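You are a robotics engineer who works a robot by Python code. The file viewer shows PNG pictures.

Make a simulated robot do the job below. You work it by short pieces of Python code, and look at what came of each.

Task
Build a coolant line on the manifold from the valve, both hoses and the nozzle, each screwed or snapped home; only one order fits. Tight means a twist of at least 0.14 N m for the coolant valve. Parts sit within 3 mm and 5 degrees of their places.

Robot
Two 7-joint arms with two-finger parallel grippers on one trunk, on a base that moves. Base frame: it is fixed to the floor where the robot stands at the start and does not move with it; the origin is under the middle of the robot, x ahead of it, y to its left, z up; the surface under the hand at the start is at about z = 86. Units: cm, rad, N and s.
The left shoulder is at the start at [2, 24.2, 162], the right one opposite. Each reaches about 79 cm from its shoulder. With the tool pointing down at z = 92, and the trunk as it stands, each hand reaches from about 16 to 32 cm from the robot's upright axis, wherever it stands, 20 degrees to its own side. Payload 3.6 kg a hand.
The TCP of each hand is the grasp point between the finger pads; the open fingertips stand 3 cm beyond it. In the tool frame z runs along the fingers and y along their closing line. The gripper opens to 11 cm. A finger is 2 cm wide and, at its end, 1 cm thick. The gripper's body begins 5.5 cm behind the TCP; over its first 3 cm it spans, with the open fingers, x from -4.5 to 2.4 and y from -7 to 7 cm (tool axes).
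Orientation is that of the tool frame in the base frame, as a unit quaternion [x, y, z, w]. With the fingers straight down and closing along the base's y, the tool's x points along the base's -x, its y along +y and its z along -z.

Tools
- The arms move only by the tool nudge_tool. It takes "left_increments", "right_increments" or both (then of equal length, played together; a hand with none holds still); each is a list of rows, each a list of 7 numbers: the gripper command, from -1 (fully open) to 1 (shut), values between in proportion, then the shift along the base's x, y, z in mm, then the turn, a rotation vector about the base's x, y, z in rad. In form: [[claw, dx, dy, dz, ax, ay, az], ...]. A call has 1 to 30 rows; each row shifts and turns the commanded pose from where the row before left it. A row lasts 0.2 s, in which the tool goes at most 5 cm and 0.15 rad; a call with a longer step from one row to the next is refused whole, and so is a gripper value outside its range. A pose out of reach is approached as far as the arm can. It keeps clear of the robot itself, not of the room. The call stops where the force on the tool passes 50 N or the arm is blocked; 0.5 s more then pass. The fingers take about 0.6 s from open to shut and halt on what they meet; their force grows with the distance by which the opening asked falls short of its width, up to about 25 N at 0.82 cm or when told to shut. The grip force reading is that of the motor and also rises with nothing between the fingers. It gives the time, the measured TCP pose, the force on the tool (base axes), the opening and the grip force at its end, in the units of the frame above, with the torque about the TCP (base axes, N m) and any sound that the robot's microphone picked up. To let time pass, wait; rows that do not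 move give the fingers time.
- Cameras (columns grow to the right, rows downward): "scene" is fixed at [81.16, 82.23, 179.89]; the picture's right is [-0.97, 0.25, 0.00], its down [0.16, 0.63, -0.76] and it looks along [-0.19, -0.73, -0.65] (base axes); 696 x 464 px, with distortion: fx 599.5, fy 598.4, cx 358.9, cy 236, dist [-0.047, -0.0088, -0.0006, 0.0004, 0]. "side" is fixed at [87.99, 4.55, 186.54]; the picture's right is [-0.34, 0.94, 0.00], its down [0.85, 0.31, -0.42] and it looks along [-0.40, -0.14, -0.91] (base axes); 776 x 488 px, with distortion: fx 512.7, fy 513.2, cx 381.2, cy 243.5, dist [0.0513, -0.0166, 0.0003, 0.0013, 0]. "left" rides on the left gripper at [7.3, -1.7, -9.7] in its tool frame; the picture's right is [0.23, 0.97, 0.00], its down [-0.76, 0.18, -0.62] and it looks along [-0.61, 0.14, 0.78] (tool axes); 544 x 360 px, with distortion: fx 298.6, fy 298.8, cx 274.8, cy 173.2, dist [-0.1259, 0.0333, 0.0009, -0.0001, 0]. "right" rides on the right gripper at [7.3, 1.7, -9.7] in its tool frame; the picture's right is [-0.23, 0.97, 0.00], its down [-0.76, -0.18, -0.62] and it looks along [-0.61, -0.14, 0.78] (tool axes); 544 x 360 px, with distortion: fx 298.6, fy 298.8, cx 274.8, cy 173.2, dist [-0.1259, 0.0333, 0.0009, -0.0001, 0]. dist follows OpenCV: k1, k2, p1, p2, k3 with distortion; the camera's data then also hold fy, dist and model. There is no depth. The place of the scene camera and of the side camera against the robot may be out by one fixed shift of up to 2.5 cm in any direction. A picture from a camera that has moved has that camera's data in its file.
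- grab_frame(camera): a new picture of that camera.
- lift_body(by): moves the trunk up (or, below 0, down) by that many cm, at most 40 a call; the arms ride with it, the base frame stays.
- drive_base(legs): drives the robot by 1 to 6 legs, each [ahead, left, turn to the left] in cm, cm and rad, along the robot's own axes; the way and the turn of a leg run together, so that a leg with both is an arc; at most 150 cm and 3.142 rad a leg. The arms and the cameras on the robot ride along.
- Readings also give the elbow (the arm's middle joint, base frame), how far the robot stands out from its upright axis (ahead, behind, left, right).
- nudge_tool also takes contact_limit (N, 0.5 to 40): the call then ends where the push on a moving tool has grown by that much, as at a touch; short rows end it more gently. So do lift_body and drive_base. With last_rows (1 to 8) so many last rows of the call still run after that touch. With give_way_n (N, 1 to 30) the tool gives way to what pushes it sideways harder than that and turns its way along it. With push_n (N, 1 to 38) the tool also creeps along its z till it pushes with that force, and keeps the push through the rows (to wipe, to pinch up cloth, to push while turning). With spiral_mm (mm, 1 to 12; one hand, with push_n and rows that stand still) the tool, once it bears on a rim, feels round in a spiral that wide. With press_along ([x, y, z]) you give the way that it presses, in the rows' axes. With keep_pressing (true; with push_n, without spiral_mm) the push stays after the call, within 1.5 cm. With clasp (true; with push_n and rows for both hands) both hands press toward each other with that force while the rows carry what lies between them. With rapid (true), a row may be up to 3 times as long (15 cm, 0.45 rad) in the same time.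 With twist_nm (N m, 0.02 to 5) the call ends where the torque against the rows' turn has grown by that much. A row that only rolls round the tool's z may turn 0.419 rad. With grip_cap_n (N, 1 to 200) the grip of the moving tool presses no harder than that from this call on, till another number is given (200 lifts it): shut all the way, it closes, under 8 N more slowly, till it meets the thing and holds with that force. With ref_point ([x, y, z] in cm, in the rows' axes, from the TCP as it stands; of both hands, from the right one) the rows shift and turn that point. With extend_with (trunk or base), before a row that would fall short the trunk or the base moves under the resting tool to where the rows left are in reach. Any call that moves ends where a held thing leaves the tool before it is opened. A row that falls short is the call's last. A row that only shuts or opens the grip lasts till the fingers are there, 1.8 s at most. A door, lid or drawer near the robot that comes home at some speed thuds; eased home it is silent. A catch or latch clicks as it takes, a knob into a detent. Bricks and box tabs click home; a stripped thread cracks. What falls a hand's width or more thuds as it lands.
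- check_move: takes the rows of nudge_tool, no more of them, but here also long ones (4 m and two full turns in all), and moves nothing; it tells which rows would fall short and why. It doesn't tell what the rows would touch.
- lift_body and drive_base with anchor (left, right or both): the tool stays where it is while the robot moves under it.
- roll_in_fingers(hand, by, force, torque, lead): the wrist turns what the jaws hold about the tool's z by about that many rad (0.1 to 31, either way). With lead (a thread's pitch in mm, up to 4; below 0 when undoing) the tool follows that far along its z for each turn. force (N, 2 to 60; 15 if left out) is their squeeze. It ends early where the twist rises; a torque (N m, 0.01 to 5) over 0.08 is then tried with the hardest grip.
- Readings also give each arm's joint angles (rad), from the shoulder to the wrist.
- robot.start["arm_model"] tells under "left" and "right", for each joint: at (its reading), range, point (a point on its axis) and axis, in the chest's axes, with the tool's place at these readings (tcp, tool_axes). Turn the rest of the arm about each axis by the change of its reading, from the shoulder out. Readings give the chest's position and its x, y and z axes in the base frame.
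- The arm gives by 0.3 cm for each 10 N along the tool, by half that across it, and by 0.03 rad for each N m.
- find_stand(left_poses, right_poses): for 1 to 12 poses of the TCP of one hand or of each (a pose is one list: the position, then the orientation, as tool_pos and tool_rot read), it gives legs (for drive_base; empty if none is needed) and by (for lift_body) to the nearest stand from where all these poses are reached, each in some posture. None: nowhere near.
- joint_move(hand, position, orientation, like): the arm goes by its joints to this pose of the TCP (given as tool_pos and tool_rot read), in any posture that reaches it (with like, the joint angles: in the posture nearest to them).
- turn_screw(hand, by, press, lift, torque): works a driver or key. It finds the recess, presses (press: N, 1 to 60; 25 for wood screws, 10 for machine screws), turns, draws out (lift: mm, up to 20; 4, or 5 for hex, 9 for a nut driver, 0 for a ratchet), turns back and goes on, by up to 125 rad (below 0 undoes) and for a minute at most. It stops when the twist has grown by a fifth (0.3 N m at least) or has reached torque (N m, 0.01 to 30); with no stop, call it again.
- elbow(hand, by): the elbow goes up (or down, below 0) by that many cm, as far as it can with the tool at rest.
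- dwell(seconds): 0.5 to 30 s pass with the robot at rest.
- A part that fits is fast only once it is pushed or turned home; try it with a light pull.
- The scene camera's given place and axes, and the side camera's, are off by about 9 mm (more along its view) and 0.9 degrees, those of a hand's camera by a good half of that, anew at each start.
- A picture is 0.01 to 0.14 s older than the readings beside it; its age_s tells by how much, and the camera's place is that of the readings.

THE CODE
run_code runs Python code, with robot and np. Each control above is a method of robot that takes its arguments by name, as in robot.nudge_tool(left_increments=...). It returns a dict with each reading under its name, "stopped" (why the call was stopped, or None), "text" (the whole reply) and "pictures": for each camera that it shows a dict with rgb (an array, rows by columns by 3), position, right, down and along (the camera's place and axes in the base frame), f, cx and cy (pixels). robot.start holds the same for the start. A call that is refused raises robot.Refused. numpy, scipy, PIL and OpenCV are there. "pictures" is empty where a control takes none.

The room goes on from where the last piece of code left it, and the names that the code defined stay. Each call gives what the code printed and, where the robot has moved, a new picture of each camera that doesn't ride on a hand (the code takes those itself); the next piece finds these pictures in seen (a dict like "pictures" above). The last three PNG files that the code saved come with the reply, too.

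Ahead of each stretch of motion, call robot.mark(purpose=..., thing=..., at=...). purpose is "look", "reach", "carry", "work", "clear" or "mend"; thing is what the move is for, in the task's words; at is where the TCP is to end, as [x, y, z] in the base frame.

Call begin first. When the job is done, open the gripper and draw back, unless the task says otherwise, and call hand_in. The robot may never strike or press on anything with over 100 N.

Request:
begin()

```text
The code runs in /workdir/runs/start0.
time_s: 0.0
left_tool_pos: [28.08, 4.26, 111.67]
left_tool_rot: [0.0, 1.0, 0.0, 0.0]
left_wrist_force: [0.1, 0.0, 0.2]
left_wrist_torque: [0.01, 0.02, -0.03]
left_width: 11.02
left_grip_force: 0.1
left_joint angles: [0.012, -0.035, -0.627, 1.635, 0.665, -2.047, 1.314]
left_elbow: [4.77, 21.49, 130.91]
right_tool_pos: [34.63, -22.19, 111.21]
right_tool_rot: [0.0, 1.0, 0.0, 0.0]
right_wrist_force: [0.1, 0.1, -0.1]
right_wrist_torque: [-0.02, 0.0, -0.03]
right_width: 11.0
right_grip_force: 0.0
right_joint angles: [0.033, 0.059, -0.124, 1.621, 0.735, -2.021, 0.801]
right_elbow: [5.84, -25.89, 131.11]
trunk travel left (down, up): [-73.4, 2.9]
robot x, y, heading: [0.19, 0.14, -0.001]
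stands out: [40.6, 27.0, 30.4, 30.8]
chest position: [0.05, -0.02, 162.04]
chest axes: [[1.0, 0.0, -0.0004], [0.0, 1.0, 0.0001], [0.0004, -0.0001, 1.0]]
at 0 s; pictures: scene, side
```

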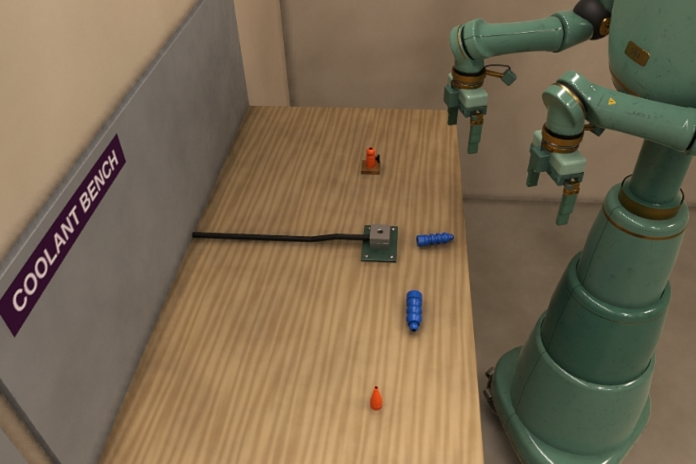

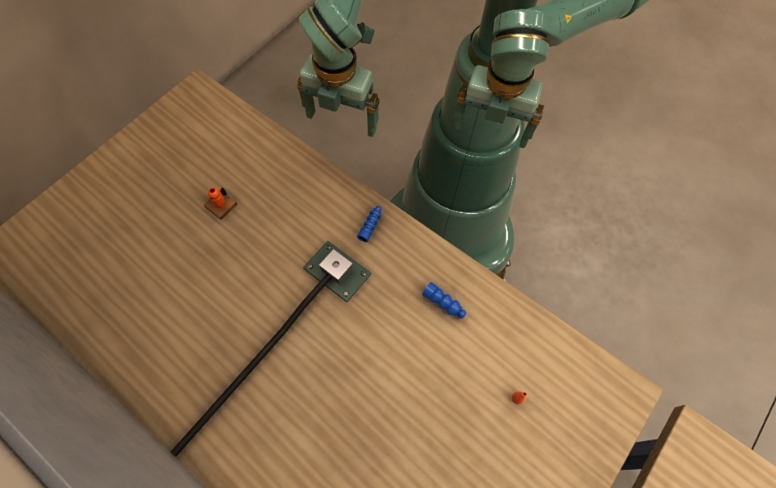

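```python
from PIL import Image
import cv2
print(robot.start.keys())
P=robot.start['pictures']
for k,v in P.items(): print(k,{a:b for a,b in v.items() if a!='rgb'})
def save(rgb,name,box=None,s=1):
    im=Image.fromarray(np.asarray(rgb).astype(np.uint8))
    if box: im=im.crop(box)
    if s!=1: im=im.resize((int(im.width*s),int(im.height*s)),Image.LANCZOS)
    im.save(name)
L0=robot.grab_frame(camera='left');R0=robot.grab_frame(camera='right')
print(L0['text'])
print({a:b for a,b in L0['pictures']['left'].items() if a!='rgb'})
save(L0['pictures']['left']['rgb'],'l.png',s=2);save(R0['pictures']['right']['rgb'],'r.png',s=2)
save(P['side']['rgb'],'s.png',(190,160,550,420),4)
print(robot.start['arm_model'])
```

```text
dict_keys(['stopped', 'text', 'time_s', 'left_tool_pos', 'left_tool_rot', 'left_wrist_force', 'left_wrist_torque', 'left_width', 'left_grip_force', 'left_joint angles', 'left_elbow', 'right_tool_pos', 'right_tool_rot', 'right_wrist_force', 'right_wrist_torque', 'right_width', 'right_grip_force', 'right_joint angles', 'right_elbow', 'trunk travel left (down, up)', 'robot x, y, heading', 'stands out', 'chest position', 'chest axes', 'pictures', 'arm_model'])
scene {'position': array([ 81.16,  82.23, 179.89]), 'right': array([-0.969 ,  0.2469,  0.    ]), 'down': array([ 0.1615,  0.634 , -0.7563]), 'along': array([-0.1867, -0.7329, -0.6542]), 'f': 599.5, 'cx': 358.9, 'cy': 236.0, 'fy': 598.4, 'dist': array([-0.047 , -0.0088, -0.0006,  0.0004,  0.    ]), 'model': 'radial', 'age_s': 0.045}
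right {'position': array([ 27.3 , -20.44, 120.97]), 'right': array([2.271e-01, 9.739e-01, 3.000e-04]), 'down': array([ 0.7622, -0.178 ,  0.6224]), 'along': array([ 0.6062, -0.1412, -0.7826]), 'f': 298.6, 'cx': 274.8, 'cy': 173.2, 'fy': 298.8, 'dist': array([-1.259e-01,  3.330e-02,  9.000e-04, -1.000e-04,  0.000e+00]), 'model': 'radial', 'age_s': 0.04}
left {'position': array([ 20.93,   2.55, 121.44]), 'right': array([-2.281e-01,  9.737e-01, -5.000e-04]), 'down': array([0.7619, 0.1788, 0.6226]), 'along': array([ 0.6062,  0.1416, -0.7826]), 'f': 298.6, 'cx': 274.8, 'cy': 173.2, 'fy': 298.8, 'dist': array([-1.259e-01,  3.330e-02,  9.000e-04, -1.000e-04,  0.000e+00]), 'model': 'radial', 'age_s': 0.035}
side {'position': array([ 87.99,   4.55, 186.54]), 'right': array([-0.3393,  0.9407,  0.    ]), 'down': array([ 0.8523,  0.3074, -0.4232]), 'along': array([-0.3981, -0.1436, -0.906 ]), 'f': 512.7, 'cx': 381.2, 'cy': 243.5, 'fy': 513.2, 'dist': array([ 0.0513, -0.0166,  0.0003,  0.0013,  0.    ]), 'model': 'radial', 'age_s': 0.041}
taken
{'position': array([ 20.93,   2.55, 121.44]), 'right': array([-2.281e-01,  9.737e-01, -5.000e-04]), 'down': array([0.7619, 0.1788, 0.6226]), 'along': array([ 0.6062,  0.1416, -0.7826]), 'f': 298.6, 'cx': 274.8, 'cy': 173.2, 'fy': 298.8, 'dist': array([-1.259e-01,  3.330e-02,  9.000e-04, -1.000e-04,  0.000e+00]), 'model': 'radial', 'age_s': 0.035}
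{'left': {'at': [0.01152, -0.03543, -0.62745, 1.63502, 0.66549, -2.04779, 1.31353], 'range': [[-1.15192, 2.96706], [-0.40143, 2.56563], [-2.56563, 2.56563], [0.03491, 2.51327], [-2.86234, 2.86234], [-2.86234, 2.86234], [-3.00197, 3.00197]], 'point': [[1.96, 17.38, 0.02], [1.96, 24.18, 0.02], [2.07, 23.85, -9.33], [4.69, 21.36, -31.07], [12.31, 15.78, -33.1], [28.11, 4.35, -31.25], [28.12, 4.35, -36.75]], 'axis': [[0.0, -1.0, 0.0001], [0.9999, 0.0, 0.0118], [-0.0118, 0.0355, 0.9993], [-0.5873, -0.809, 0.0218], [-0.8068, 0.5832, -0.0944], [-0.8376, -0.2203, 0.4998], [-0.0004, -0.0001, 1.0]], 'slides': [False, False, False, False, False, False, False], 'tcp': [28.12, 4.36, -50.25], 'tool_axes': [[-1.0, 0.0001, -0.0004], [0.0001, 1.0, 0.0001], [0.0004, 0.0001, -1.0]]}, 'right': {'at': [0.03316, 0.05864, -0.12444, 1.62106, 0.73566, -2.02109, 0.80041], 'range': [[-1.15192, 2.96706], [-0.40143, 2.56563], [-2.56563, 2.56563], [0.03491, 2.51327], [-2.86234, 2.86234], [-2.86234, 2.86234], [-3.00197, 3.00197]], 'point': [[1.96, -17.36, 0.03], [1.96, -24.16, 0.03], [2.28, -24.71, -9.31], [5.9, -25.63, -31.03], [15.26, -24.61, -33.23], [34.62, -22.13, -31.74], [34.62, -22.13, -37.24]], 'axis': [[0.0, -1.0, 0.0001], [-0.9994, 0.0, -0.0334], [0.0334, -0.0587, -0.9977], [0.1222, -0.9906, 0.0623], [0.989, 0.1268, 0.076], [0.6214, -0.603, -0.5002], [-0.0001, 0.0, -1.0]], 'slides': [False, False, False, False, False, False, False], 'tcp': [34.62, -22.13, -50.74], 'tool_axes': [[-1.0, -0.0001, 0.0001], [-0.0001, 1.0, 0.0], [-0.0001, 0.0, -1.0]]}}
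at 0 s; pictures: l.png, r.png, s.png
```

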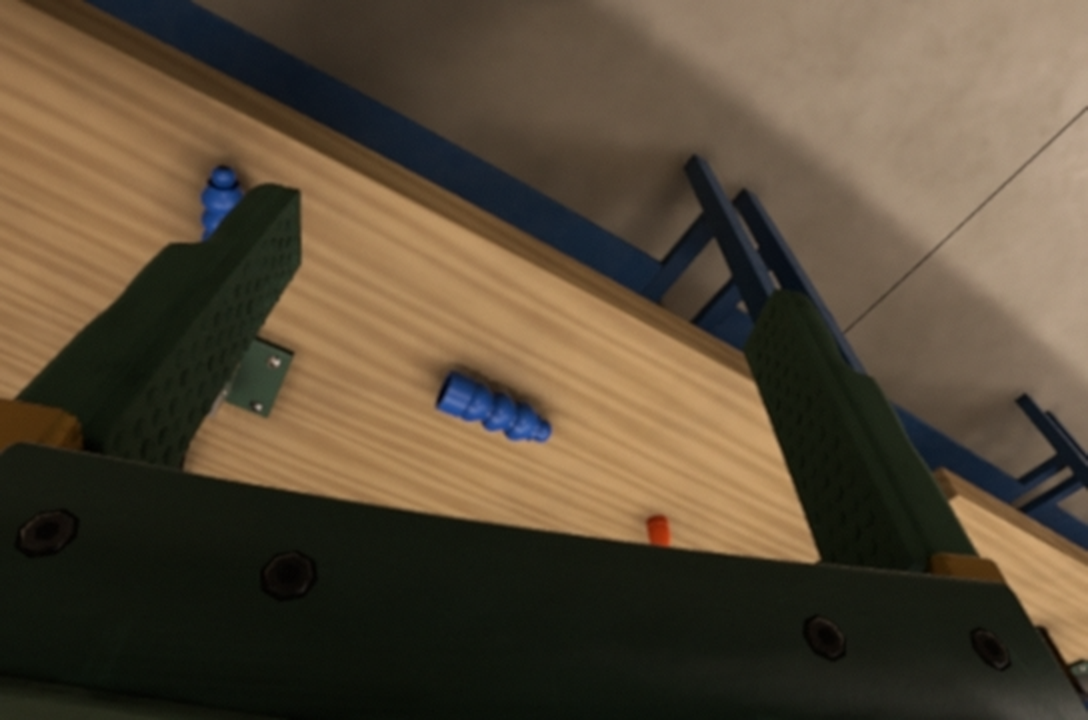

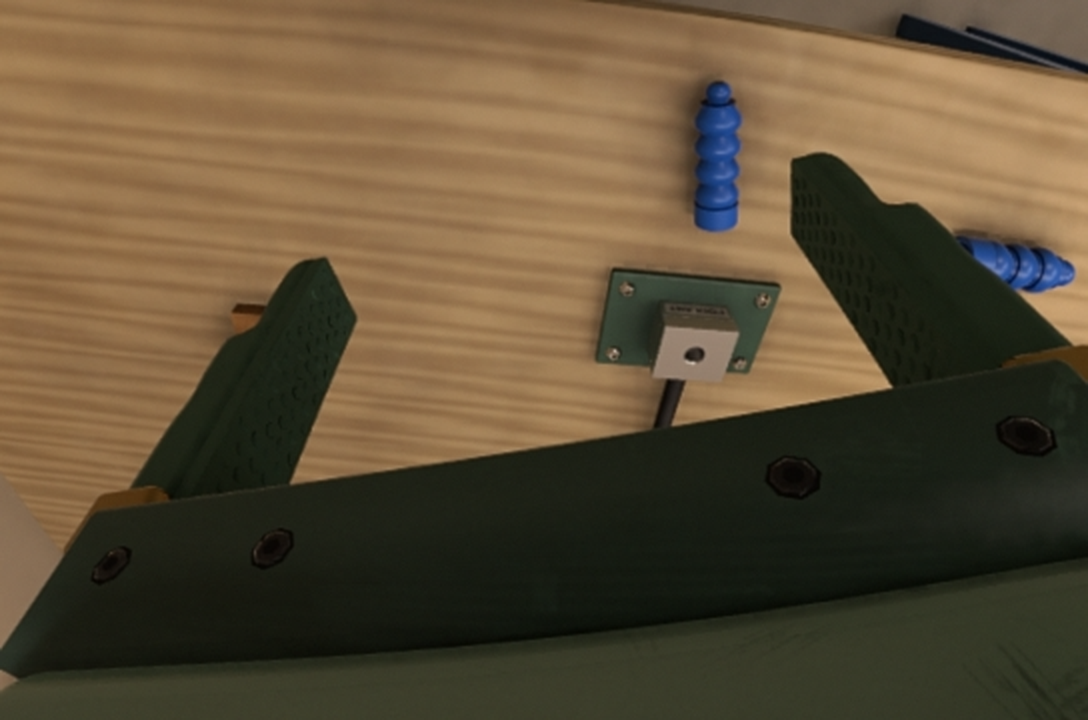

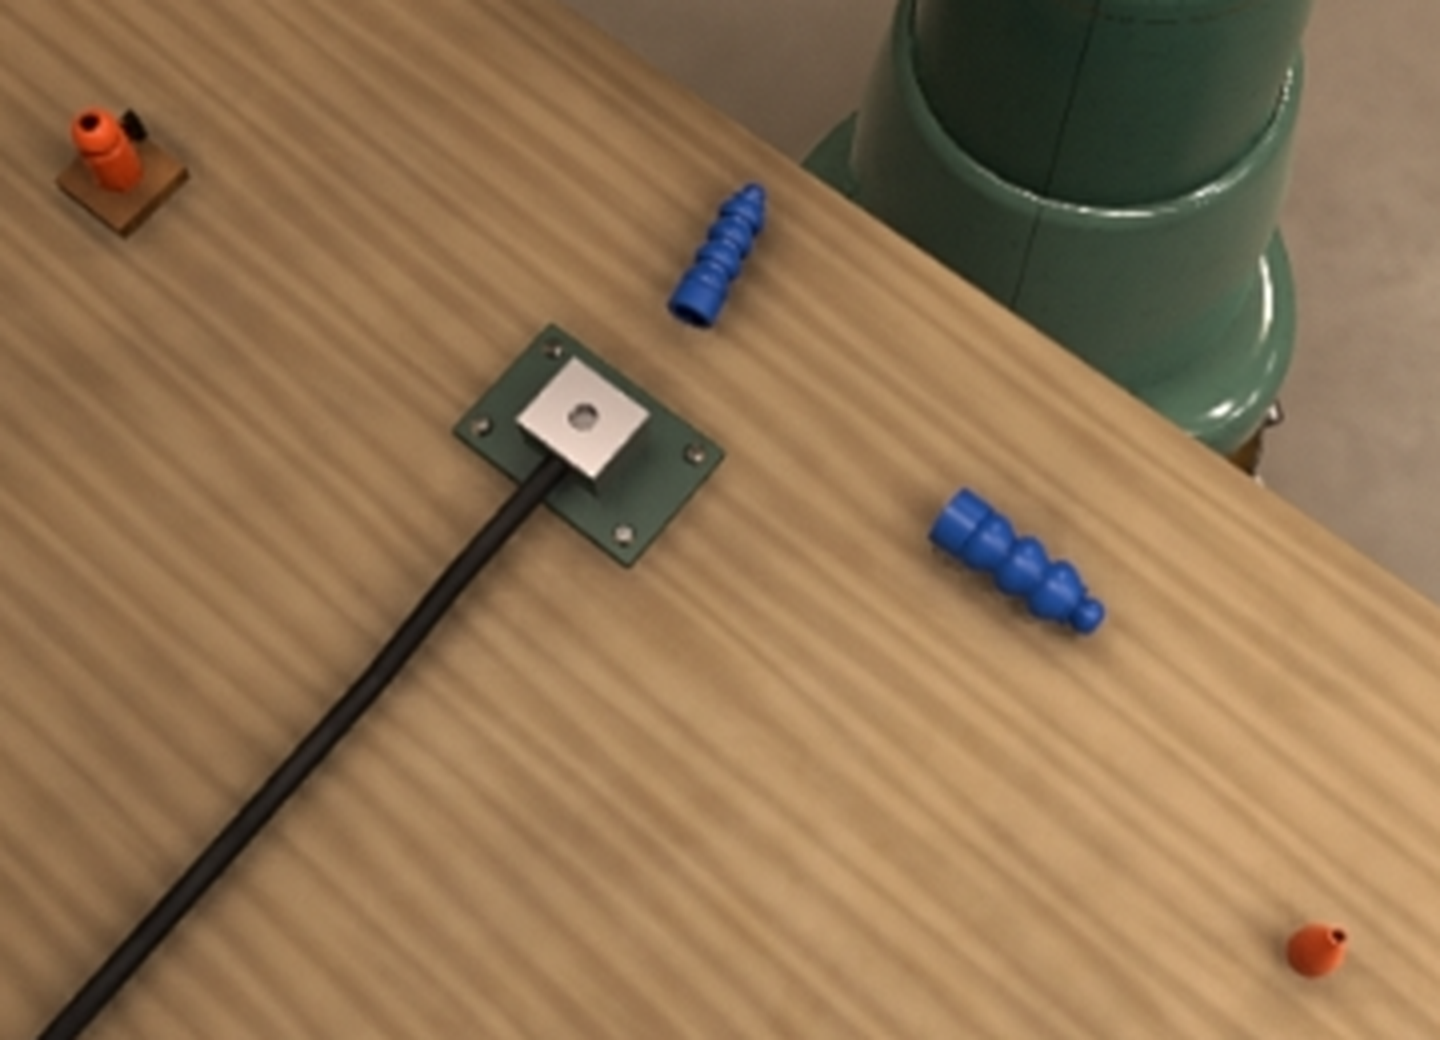

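```python
def K(c): return np.array([[c['f'],0,c['cx']],[0,c.get('fy',c['f']),c['cy']],[0,0,1.]])
def Rc(c): return np.array([c['right'],c['down'],c['along']],float)
def ray(c,uv):
    p=cv2.undistortPointsIter(np.array([[uv]],float),K(c),np.array(c['dist'],float),None,None,(cv2.TERM_CRITERIA_COUNT|cv2.TERM_CRITERIA_EPS,50,1e-9))[0,0]
    d=Rc(c).T@np.array([p[0],p[1],1.]); return np.array(c['position'],float),d/np.linalg.norm(d)
def proj(c,X):
    X=np.atleast_2d(np.array(X,float)); Q=(X-np.array(c['position']))@Rc(c).T
    p,_=cv2.projectPoints(Q,np.zeros(3),np.zeros(3),K(c),np.array(c['dist'],float)); return p[:,0,:].squeeze()
def onz(c,uv,z):
    o,d=ray(c,uv); return o+d*(z-o[2])/d[2]
def tri(obs):
    A=np.zeros((3,3));b=np.zeros(3)
    for c,uv in obs:
        o,d=ray(c,uv);M=np.eye(3)-np.outer(d,d);A+=M;b+=M@o
    X=np.linalg.solve(A,b); return X,[np.round(proj(c,X)-np.array(uv),1) for c,uv in obs]
def avg(cam,n=8):
    fs=[robot.grab_frame(camera=cam)['pictures'][cam] for i in range(n)]
    c=dict(fs[-1]); c['rgb']=np.mean([f['rgb'].astype(float) for f in fs],0); return c
from PIL import ImageDraw
def zoom(c,cx,cy,h=30,s=8,gamma=1.0,pts=None,grid=10):
    x0,y0=int(round(cx-h)),int(round(cy-h))
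    a=np.clip(255*(np.asarray(c['rgb'],float)/255)**gamma,0,255).astype(np.uint8)
    im=Image.fromarray(a).crop((x0,y0,x0+2*h,y0+2*h)).resize((2*h*s,2*h*s),Image.BICUBIC)
    d=ImageDraw.Draw(im)
    for x in range(x0,x0+2*h):
        if x%grid==0: X=(x-x0+.5)*s; d.line([(X,0),(X,7)],fill='yellow'); d.text((X+2,6),str(x),fill='yellow')
    for y in range(y0,y0+2*h):
        if y%grid==0: Y=(y-y0+.5)*s; d.line([(0,Y),(7,Y)],fill='yellow'); d.text((9,Y-5),str(y),fill='yellow')
    if pts is not None:
        for p in np.atleast_2d(pts):
            X=(p[0]-x0+.5)*s;Y=(p[1]-y0+.5)*s; d.ellipse([X-1,Y-1,X+1,Y+1],fill='lime')
    return im
def sheet(ims,name,cols=3):
    w=max(i.width for i in ims);h=max(i.height for i in ims);r=(len(ims)+cols-1)//cols
    S=Image.new('RGB',(w*min(cols,len(ims)),h*r))
    for k,i in enumerate(ims): S.paste(i,((k%cols)*w,(k//cols)*h))
    S.save(name)
S0=avg('side');C0=avg('scene');L0=avg('left');R0=avg('right')
sheet([zoom(S0,220,200),zoom(S0,337,268,40,6),zoom(S0,370,224),zoom(S0,444,300),zoom(S0,519,397)],'a.png')
sheet([zoom(C0,371,160),zoom(C0,379,242),zoom(C0,434,240),zoom(C0,414,311),zoom(C0,376,398)],'b.png')
sheet([zoom(R0,358,78,48,5),zoom(R0,344,160,48,5),zoom(R0,505,131,40,6),zoom(L0,247,203,40,6),zoom(L0,112,100,30,8),zoom(L0,128,188,30,8)],'c.png')
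```

```text
at 0 s; pictures: a.png, b.png, c.png
```

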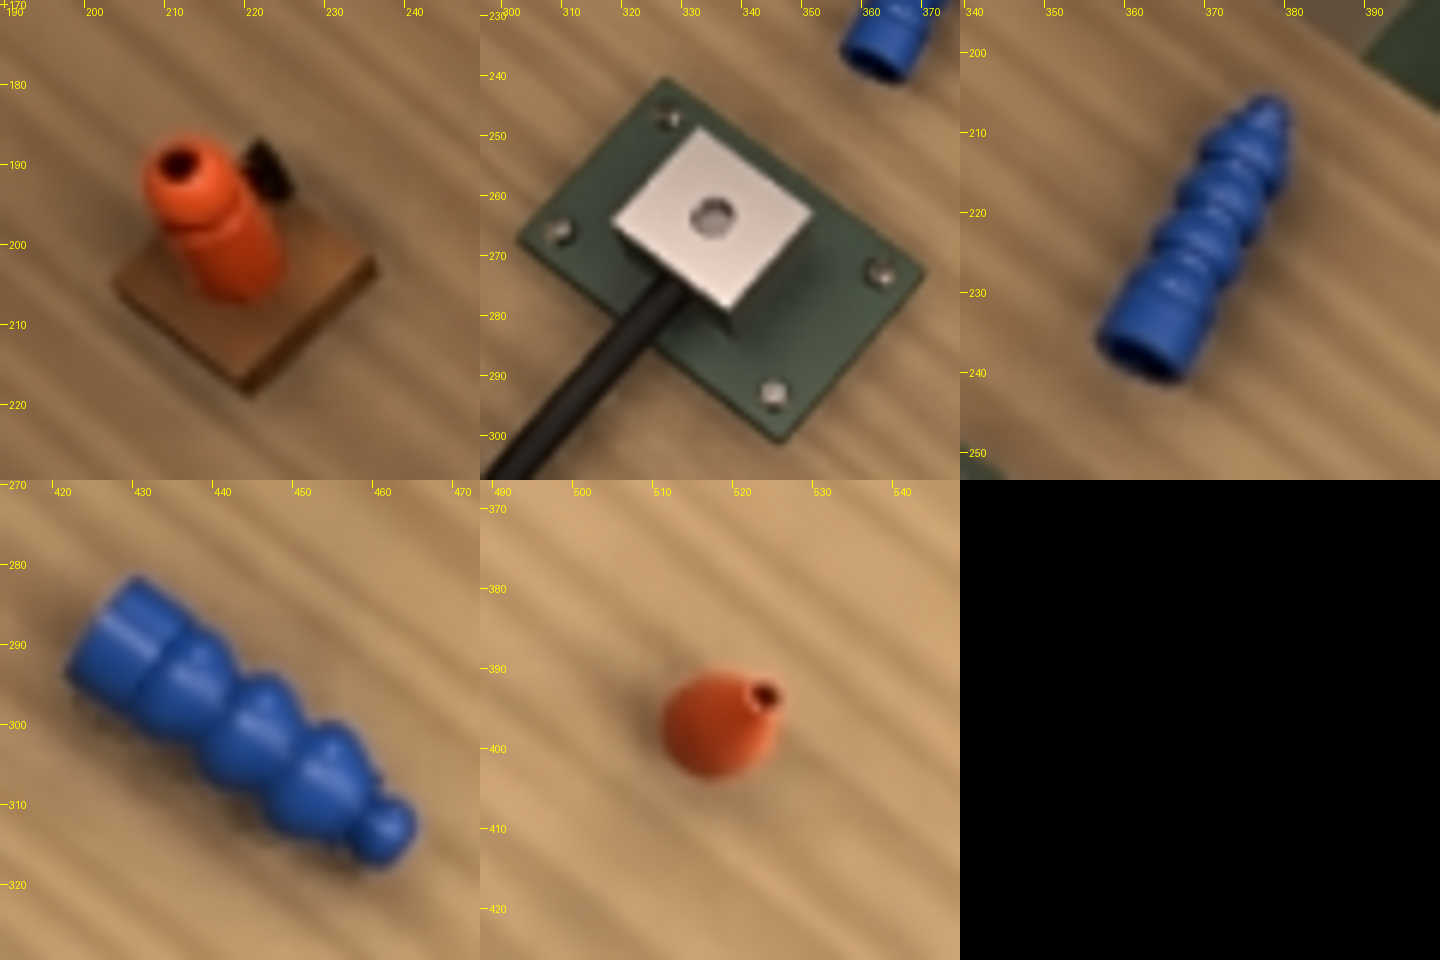

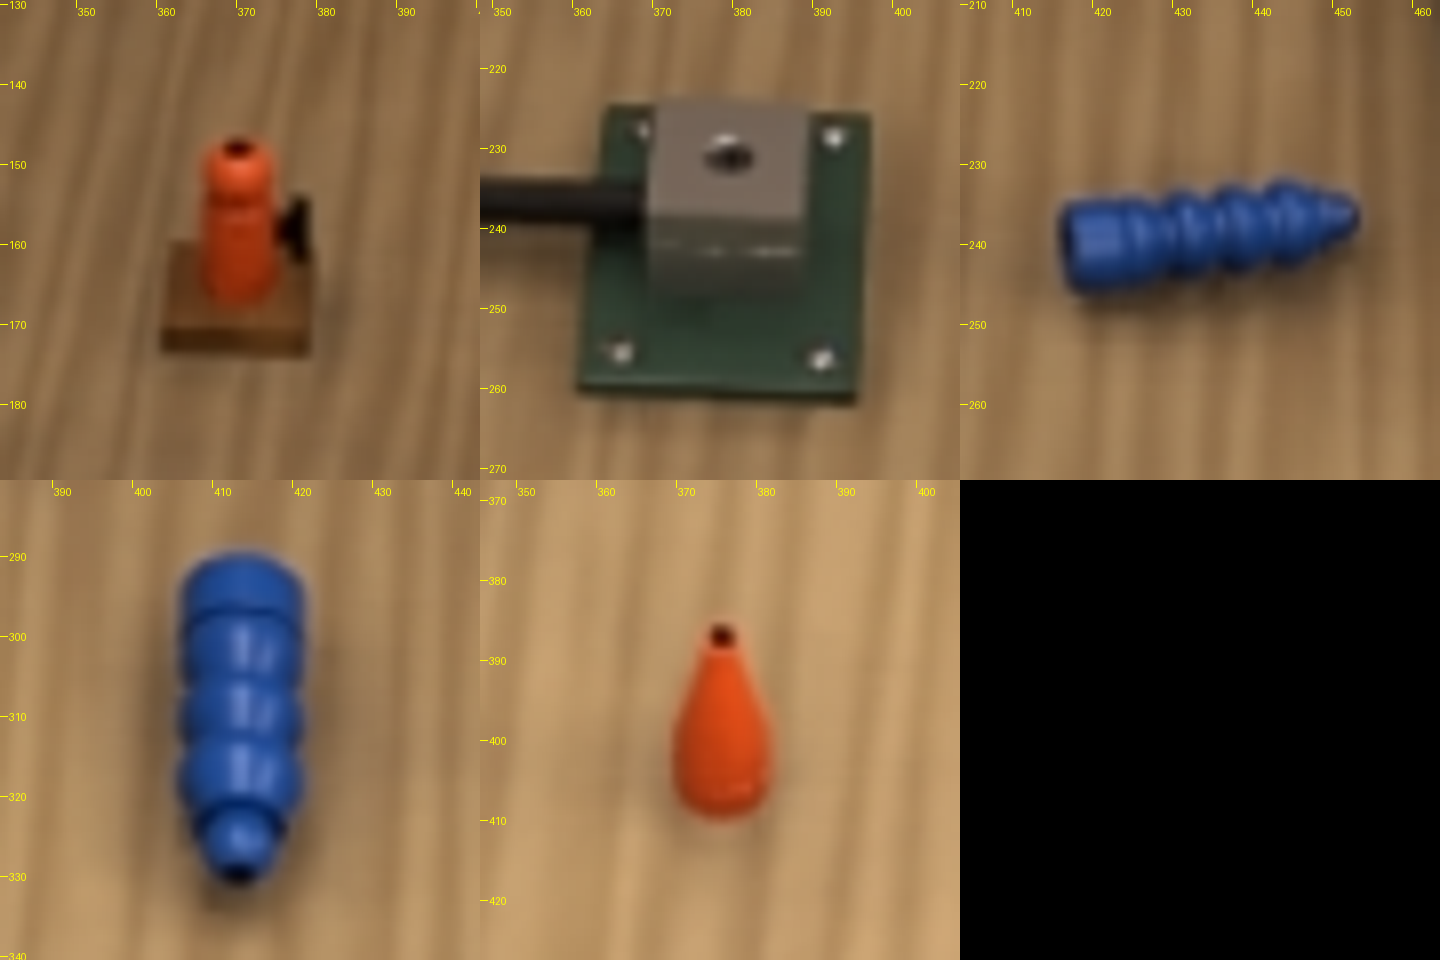

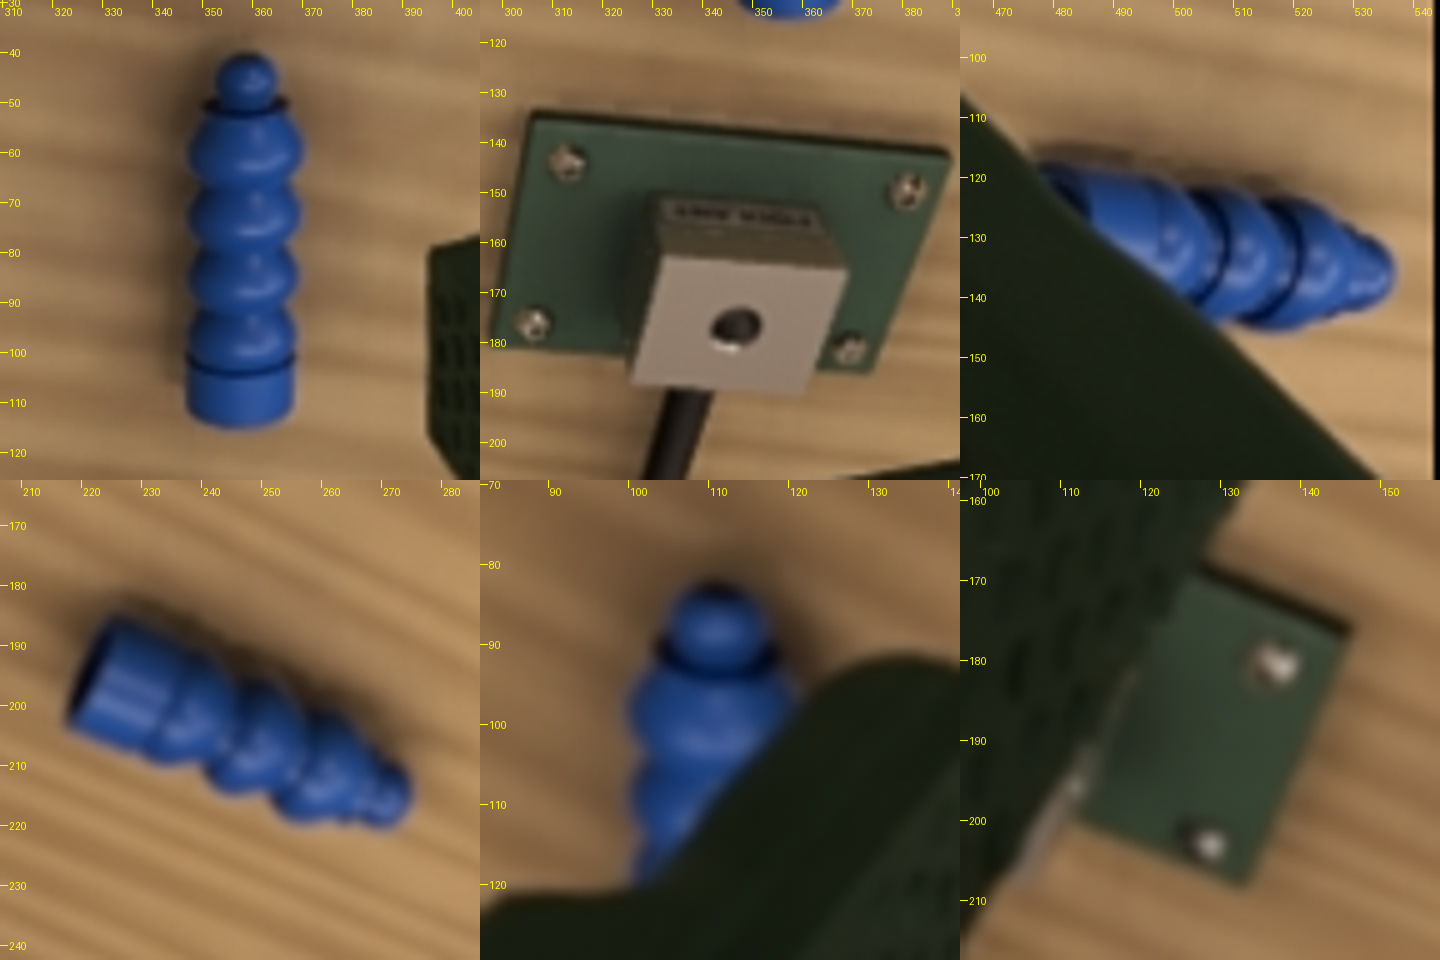

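```python
from scipy.optimize import least_squares
from scipy.spatial.transform import Rotation as Rot
np.set_printoptions(precision=3,suppress=True,linewidth=160)
for c,n in ((S0,'side'),(C0,'scene'),(L0,'left'),(R0,'right')): c['name']=n
OBS={
'hole':[(S0,(335.2,263.7)),(C0,(379.5,230.8)),(R0,(346.5,177.5))],
'S1':[(S0,(327.5,247)),(C0,(392.7,228.6)),(R0,(313,144))],
'S2':[(S0,(363,273)),(C0,(391,256.4)),(R0,(381,149.6)),(L0,(136.5,180.6))],
'S3':[(S0,(345.5,293)),(C0,(366,255.6)),(R0,(369.5,181)),(L0,(128,202.7))],
'S4':[(S0,(309.5,266)),(R0,(306,176))],
'P1':[(S0,(327.3,240)),(C0,(397.4,225.8)),(R0,(305.8,135.3))],
'P2':[(S0,(371,272.6)),(C0,(395.6,260.5)),(R0,(389.7,143.3)),(L0,(146.3,177.3))],
'P3':[(S0,(346.5,301.3)),(C0,(360.5,259.2)),(R0,(373.8,186.4)),(L0,(133,208.3))],
'P4':[(S0,(302.6,267)),(C0,(364.2,224.5)),(R0,(297.5,181))],
'B1':[(S0,(333,248.4)),(C0,(389.6,224.5)),(R0,(332,162.6))],
'B2':[(S0,(352,263)),(C0,(389,238.8)),(R0,(369.5,165.5))],
'B3':[(S0,(337.7,279.3)),(C0,(369.3,238.2)),(R0,(360.5,190.5))],
'B4':[(S0,(318.4,264.4)),(C0,(370.5,223.7)),(R0,(325.6,188))],
'vtop':[(S0,(211.8,190)),(C0,(370.2,148))],
'ntop':[(S0,(524,393.4)),(C0,(375.7,387))],
'Aball':[(S0,(377.7,208.5)),(C0,(450,236.5)),(R0,(358.8,46.2)),(L0,(111,88.7))],
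'Bball':[(S0,(461,313.4)),(C0,(413.4,326)),(R0,(530.5,136)),(L0,(269.5,214.5))],
}
CAMS=['side','scene','left','right']
CORR={n:np.zeros(6) for n in CAMS}
def fix(c,cor=None):
    p=(cor or CORR)[c['name']]; R=Rc(c)
    d=dict(c); d['position']=np.array(c['position'])+R.T@p[:3]
    R2=Rot.from_rotvec(p[3:]).as_matrix().T@R
    d['right'],d['down'],d['along']=R2; return d
EXTRA=[]
def BA(verbose=True):
    global CORR,PT
    names=list(OBS); X0=[tri([(fix(c),uv) for c,uv in OBS[n]])[0] for n in names]
    x0=np.concatenate([CORR[n] for n in CAMS]+X0)
    def res(x):
        cor={n:x[6*i:6*i+6] for i,n in enumerate(CAMS)}; r=[]
        for n in CAMS:
            st,sr=(1.3,0.012) if n in('side','scene') else (0.35,0.007)
            r+=list(cor[n][:3]/st)+list(cor[n][3:]/sr)
        cache={}
        for i,n in enumerate(names):
            X=x[24+3*i:27+3*i]
            for c,uv in OBS[n]:
                if id(c) not in cache: cache[id(c)]=fix(c,cor)
                r+=list((proj(cache[id(c)],X)-uv)/(0.4 if c['name'] in('side','scene') else 0.7))
        pts={n:x[24+3*i:27+3*i] for i,n in enumerate(names)}
        for f in EXTRA: r+=list(f(cor,pts))
        return np.array(r)
    s=least_squares(res,x0,loss='soft_l1',f_scale=2); x=s.x
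    CORR={n:x[6*i:6*i+6] for i,n in enumerate(CAMS)}
    PT={n:x[24+3*i:27+3*i] for i,n in enumerate(names)}
    sd=np.sqrt(np.diag(np.linalg.inv(s.jac.T@s.jac)))
    if verbose:
        print('cost',s.cost,len(s.fun))
        for i,n in enumerate(CAMS): print(n,CORR[n][:3],np.degrees(CORR[n][3:]))
        for i,n in enumerate(names): print(n,PT[n],sd[24+3*i:27+3*i].round(2),'maxres',max(np.abs(proj(fix(c),PT[n])-uv).max() for c,uv in OBS[n]).round(1))
BA()
sheet([zoom(R0,160,150,40,6,0.5),zoom(R0,420,105,40,6,0.5),zoom(L0,130,120,40,6,0.5),zoom(L0,400,175,40,6,0.5),zoom(S0,338,100,60,4,0.7),zoom(S0,500,105,60,4,0.7)],'a.png')
save(255*(R0['rgb']/255)**0.5,'r.png',s=2.5)
```

```text
cost 8.48045799855856 132
side [0.305 0.752 0.868] [-0.233  0.153  0.028]
scene [-1.312  0.423  0.441] [-0.447 -0.69   0.532]
left [ 0.153 -0.243 -0.148] [0.095 0.035 0.081]
right [-0.039  0.283  0.018] [-0.045  0.033 -0.064]
hole [ 54.133 -16.862  90.56 ] [0.39 0.33 0.46] maxres 0.1
S1 [ 49.972 -20.476  87.344] [0.38 0.35 0.5 ] maxres 0.4
S2 [ 52.988 -11.389  87.376] [0.39 0.32 0.48] maxres 0.3
S3 [ 58.278 -13.161  87.375] [0.42 0.33 0.49] maxres 0.4
S4 [ 55.268 -22.33   87.366] [0.41 0.36 0.51] maxres 0.3
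P1 [ 48.497 -21.188  87.272] [0.37 0.35 0.5 ] maxres 0.1
P2 [ 52.296 -10.002  87.139] [0.39 0.32 0.48] maxres 0.6
P3 [ 59.732 -12.461  87.16 ] [0.43 0.34 0.49] maxres 0.4
P4 [ 55.955 -23.647  87.325] [0.41 0.37 0.5 ] maxres 0.2
B1 [ 51.223 -18.506  90.528] [0.38 0.33 0.46] maxres 0.2
B2 [ 52.825 -13.746  90.511] [0.39 0.32 0.46] maxres 0.1
B3 [ 57.009 -15.138  90.473] [0.41 0.33 0.46] maxres 0.1
B4 [ 55.41  -19.905  90.508] [0.4  0.34 0.47] maxres 0.4
vtop [ 48.467 -46.29   93.372] [0.43 0.55 0.59] maxres 0.0
ntop [66.205 23.966 91.765] [0.48 0.43 0.49] maxres 0.1
Aball [ 38.149 -13.613  87.982] [0.33 0.31 0.49] maxres 0.4
Bball [54.669  9.771 88.149] [0.4  0.35 0.47] maxres 0.2
at 0 s; pictures: a.png, r.png
```

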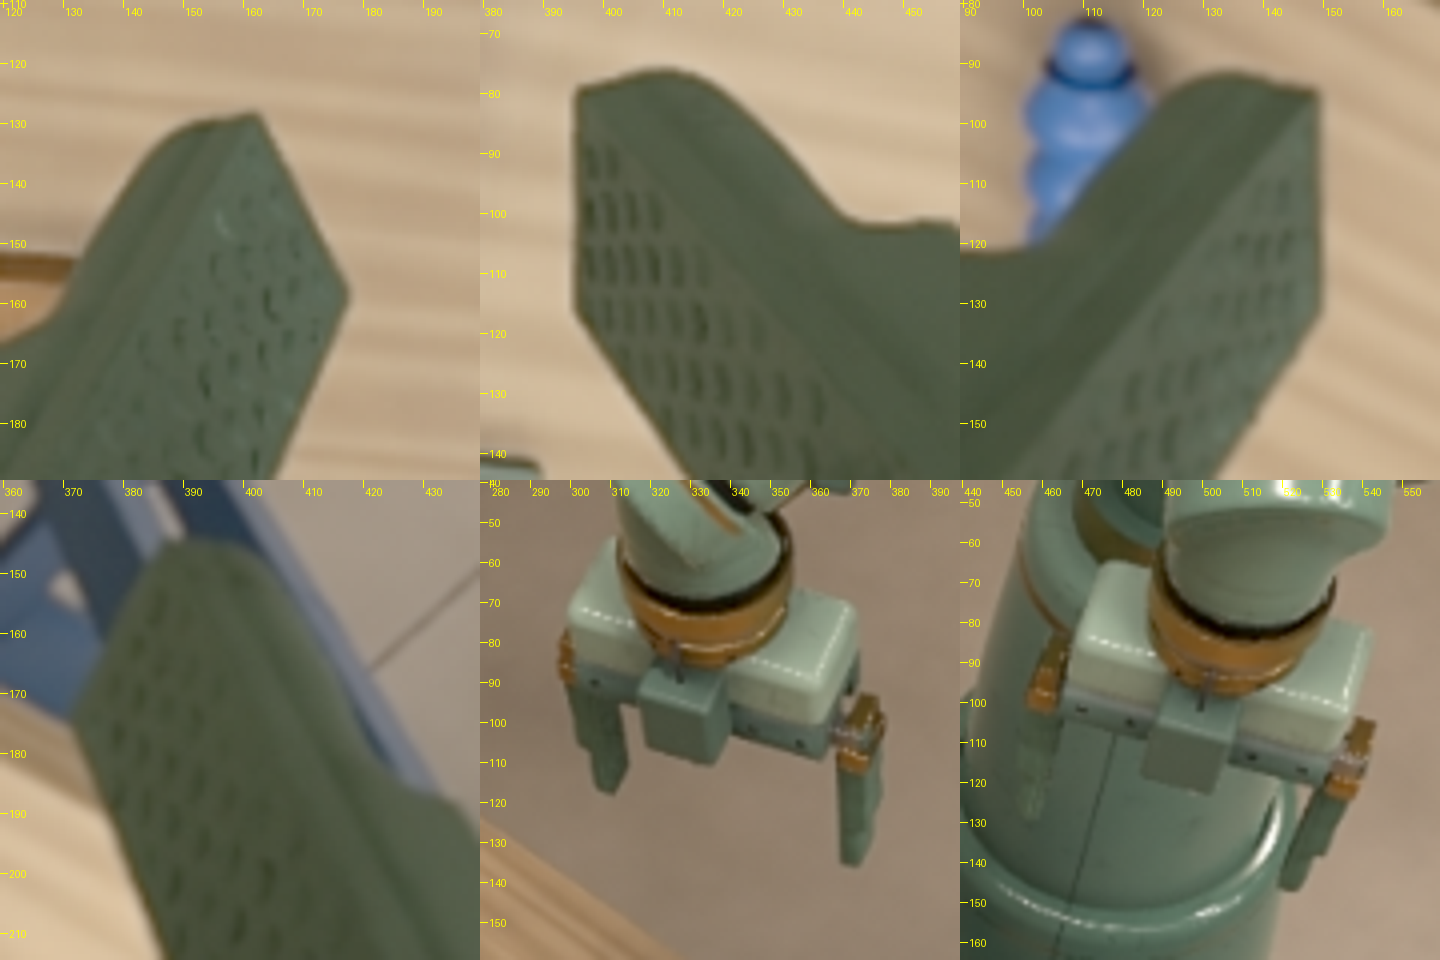

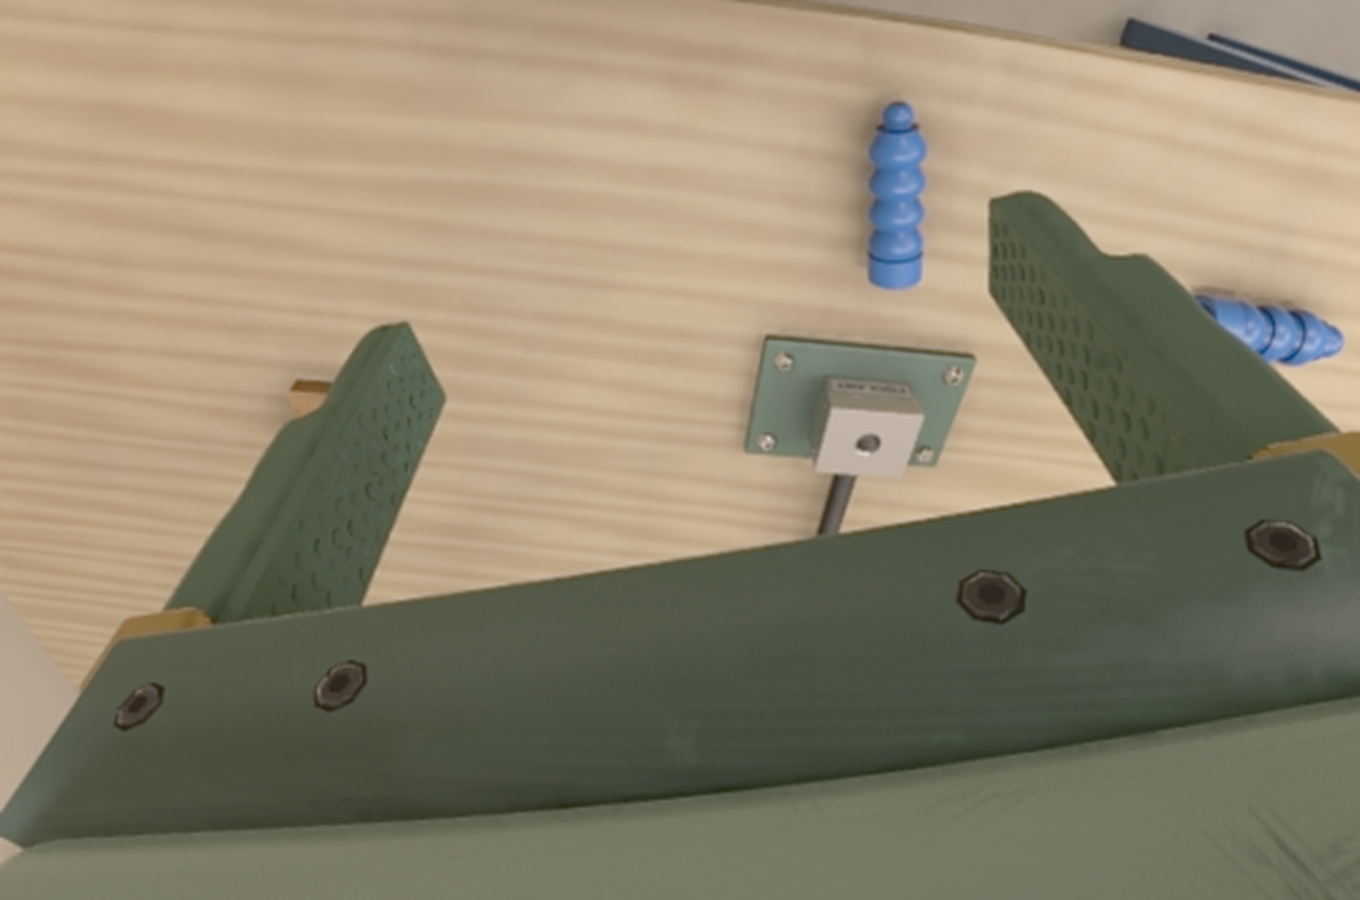

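```python
st=robot.start
def pose(r,h): return np.array(r[h+'_tool_pos'],float),Rot.from_quat(r[h+'_tool_rot'])
# nominal camera mount in tool frame
MOUNT={}
for h,c in (('left',L0),('right',R0)):
    p,R=pose(st,h); MOUNT[h]=(R.inv().apply(c['position']-p),Rc(c)@R.as_matrix()); print(h,MOUNT[h])
def toolcam(h,cor=None):
    c=dict(L0 if h=='left' else R0); c['position']=MOUNT[h][0]; c['right'],c['down'],c['along']=MOUNT[h][1]; return fix(c,cor)
FT={'right':[((1,-5.5,3),(162.5,127.8)),((-1,-5.5,3),(177.8,158.5)),((1,5.5,3),(395.3,79.2)),((-1,5.5,3),(395.3,116.3))],
'left':[((1,-5.5,3),(149.5,94.3)),((-1,-5.5,3),(150,131)),((1,5.5,3),(387.3,144.3)),((-1,5.5,3),(371.3,174.6))]}
Z={n:np.zeros(6) for n in CAMS}
for h in FT:
    for X,uv in FT[h]: print(h,X,uv,proj(toolcam(h,Z),X),proj(toolcam(h),X))
ims=[]
for c in (S0,C0):
  for h in ('right','left'):
    p,R=pose(st,h); pts=proj(fix(c),[p+R.apply(X) for X,_ in FT[h]]); m=pts.mean(0)
    ims.append(zoom(c,m[0],m[1]-10,44,8,0.6,pts))
sheet(ims,'a.png',2)
```

```text
left (array([ 7.15, -1.71, -9.77]), array([[ 0.228,  0.974,  0.001],
       [-0.762,  0.179, -0.623],
       [-0.606,  0.142,  0.783]]))
right (array([ 7.33,  1.75, -9.76]), array([[-0.227,  0.974, -0.   ],
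       [-0.762, -0.178, -0.622],
       [-0.606, -0.141,  0.783]]))
right (1, -5.5, 3) (162.5, 127.8) [163.808 137.191] [164.35  131.211]
right (-1, -5.5, 3) (177.8, 158.5) [179.838 167.677] [180.281 162.127]
right (1, 5.5, 3) (395.3, 79.2) [385.889  90.535] [386.632  84.289]
right (-1, 5.5, 3) (395.3, 116.3) [386.46  127.659] [387.153 121.845]
left (1, -5.5, 3) (149.5, 94.3) [162.886  86.471] [160.436  93.309]
left (-1, -5.5, 3) (150, 131) [162.297 124.124] [160.117 130.147]
left (1, 5.5, 3) (387.3, 144.3) [386.423 134.001] [382.24  139.444]
left (-1, 5.5, 3) (371.3, 174.6) [370.248 164.875] [366.469 169.751]
at 0 s; pictures: a.png
```

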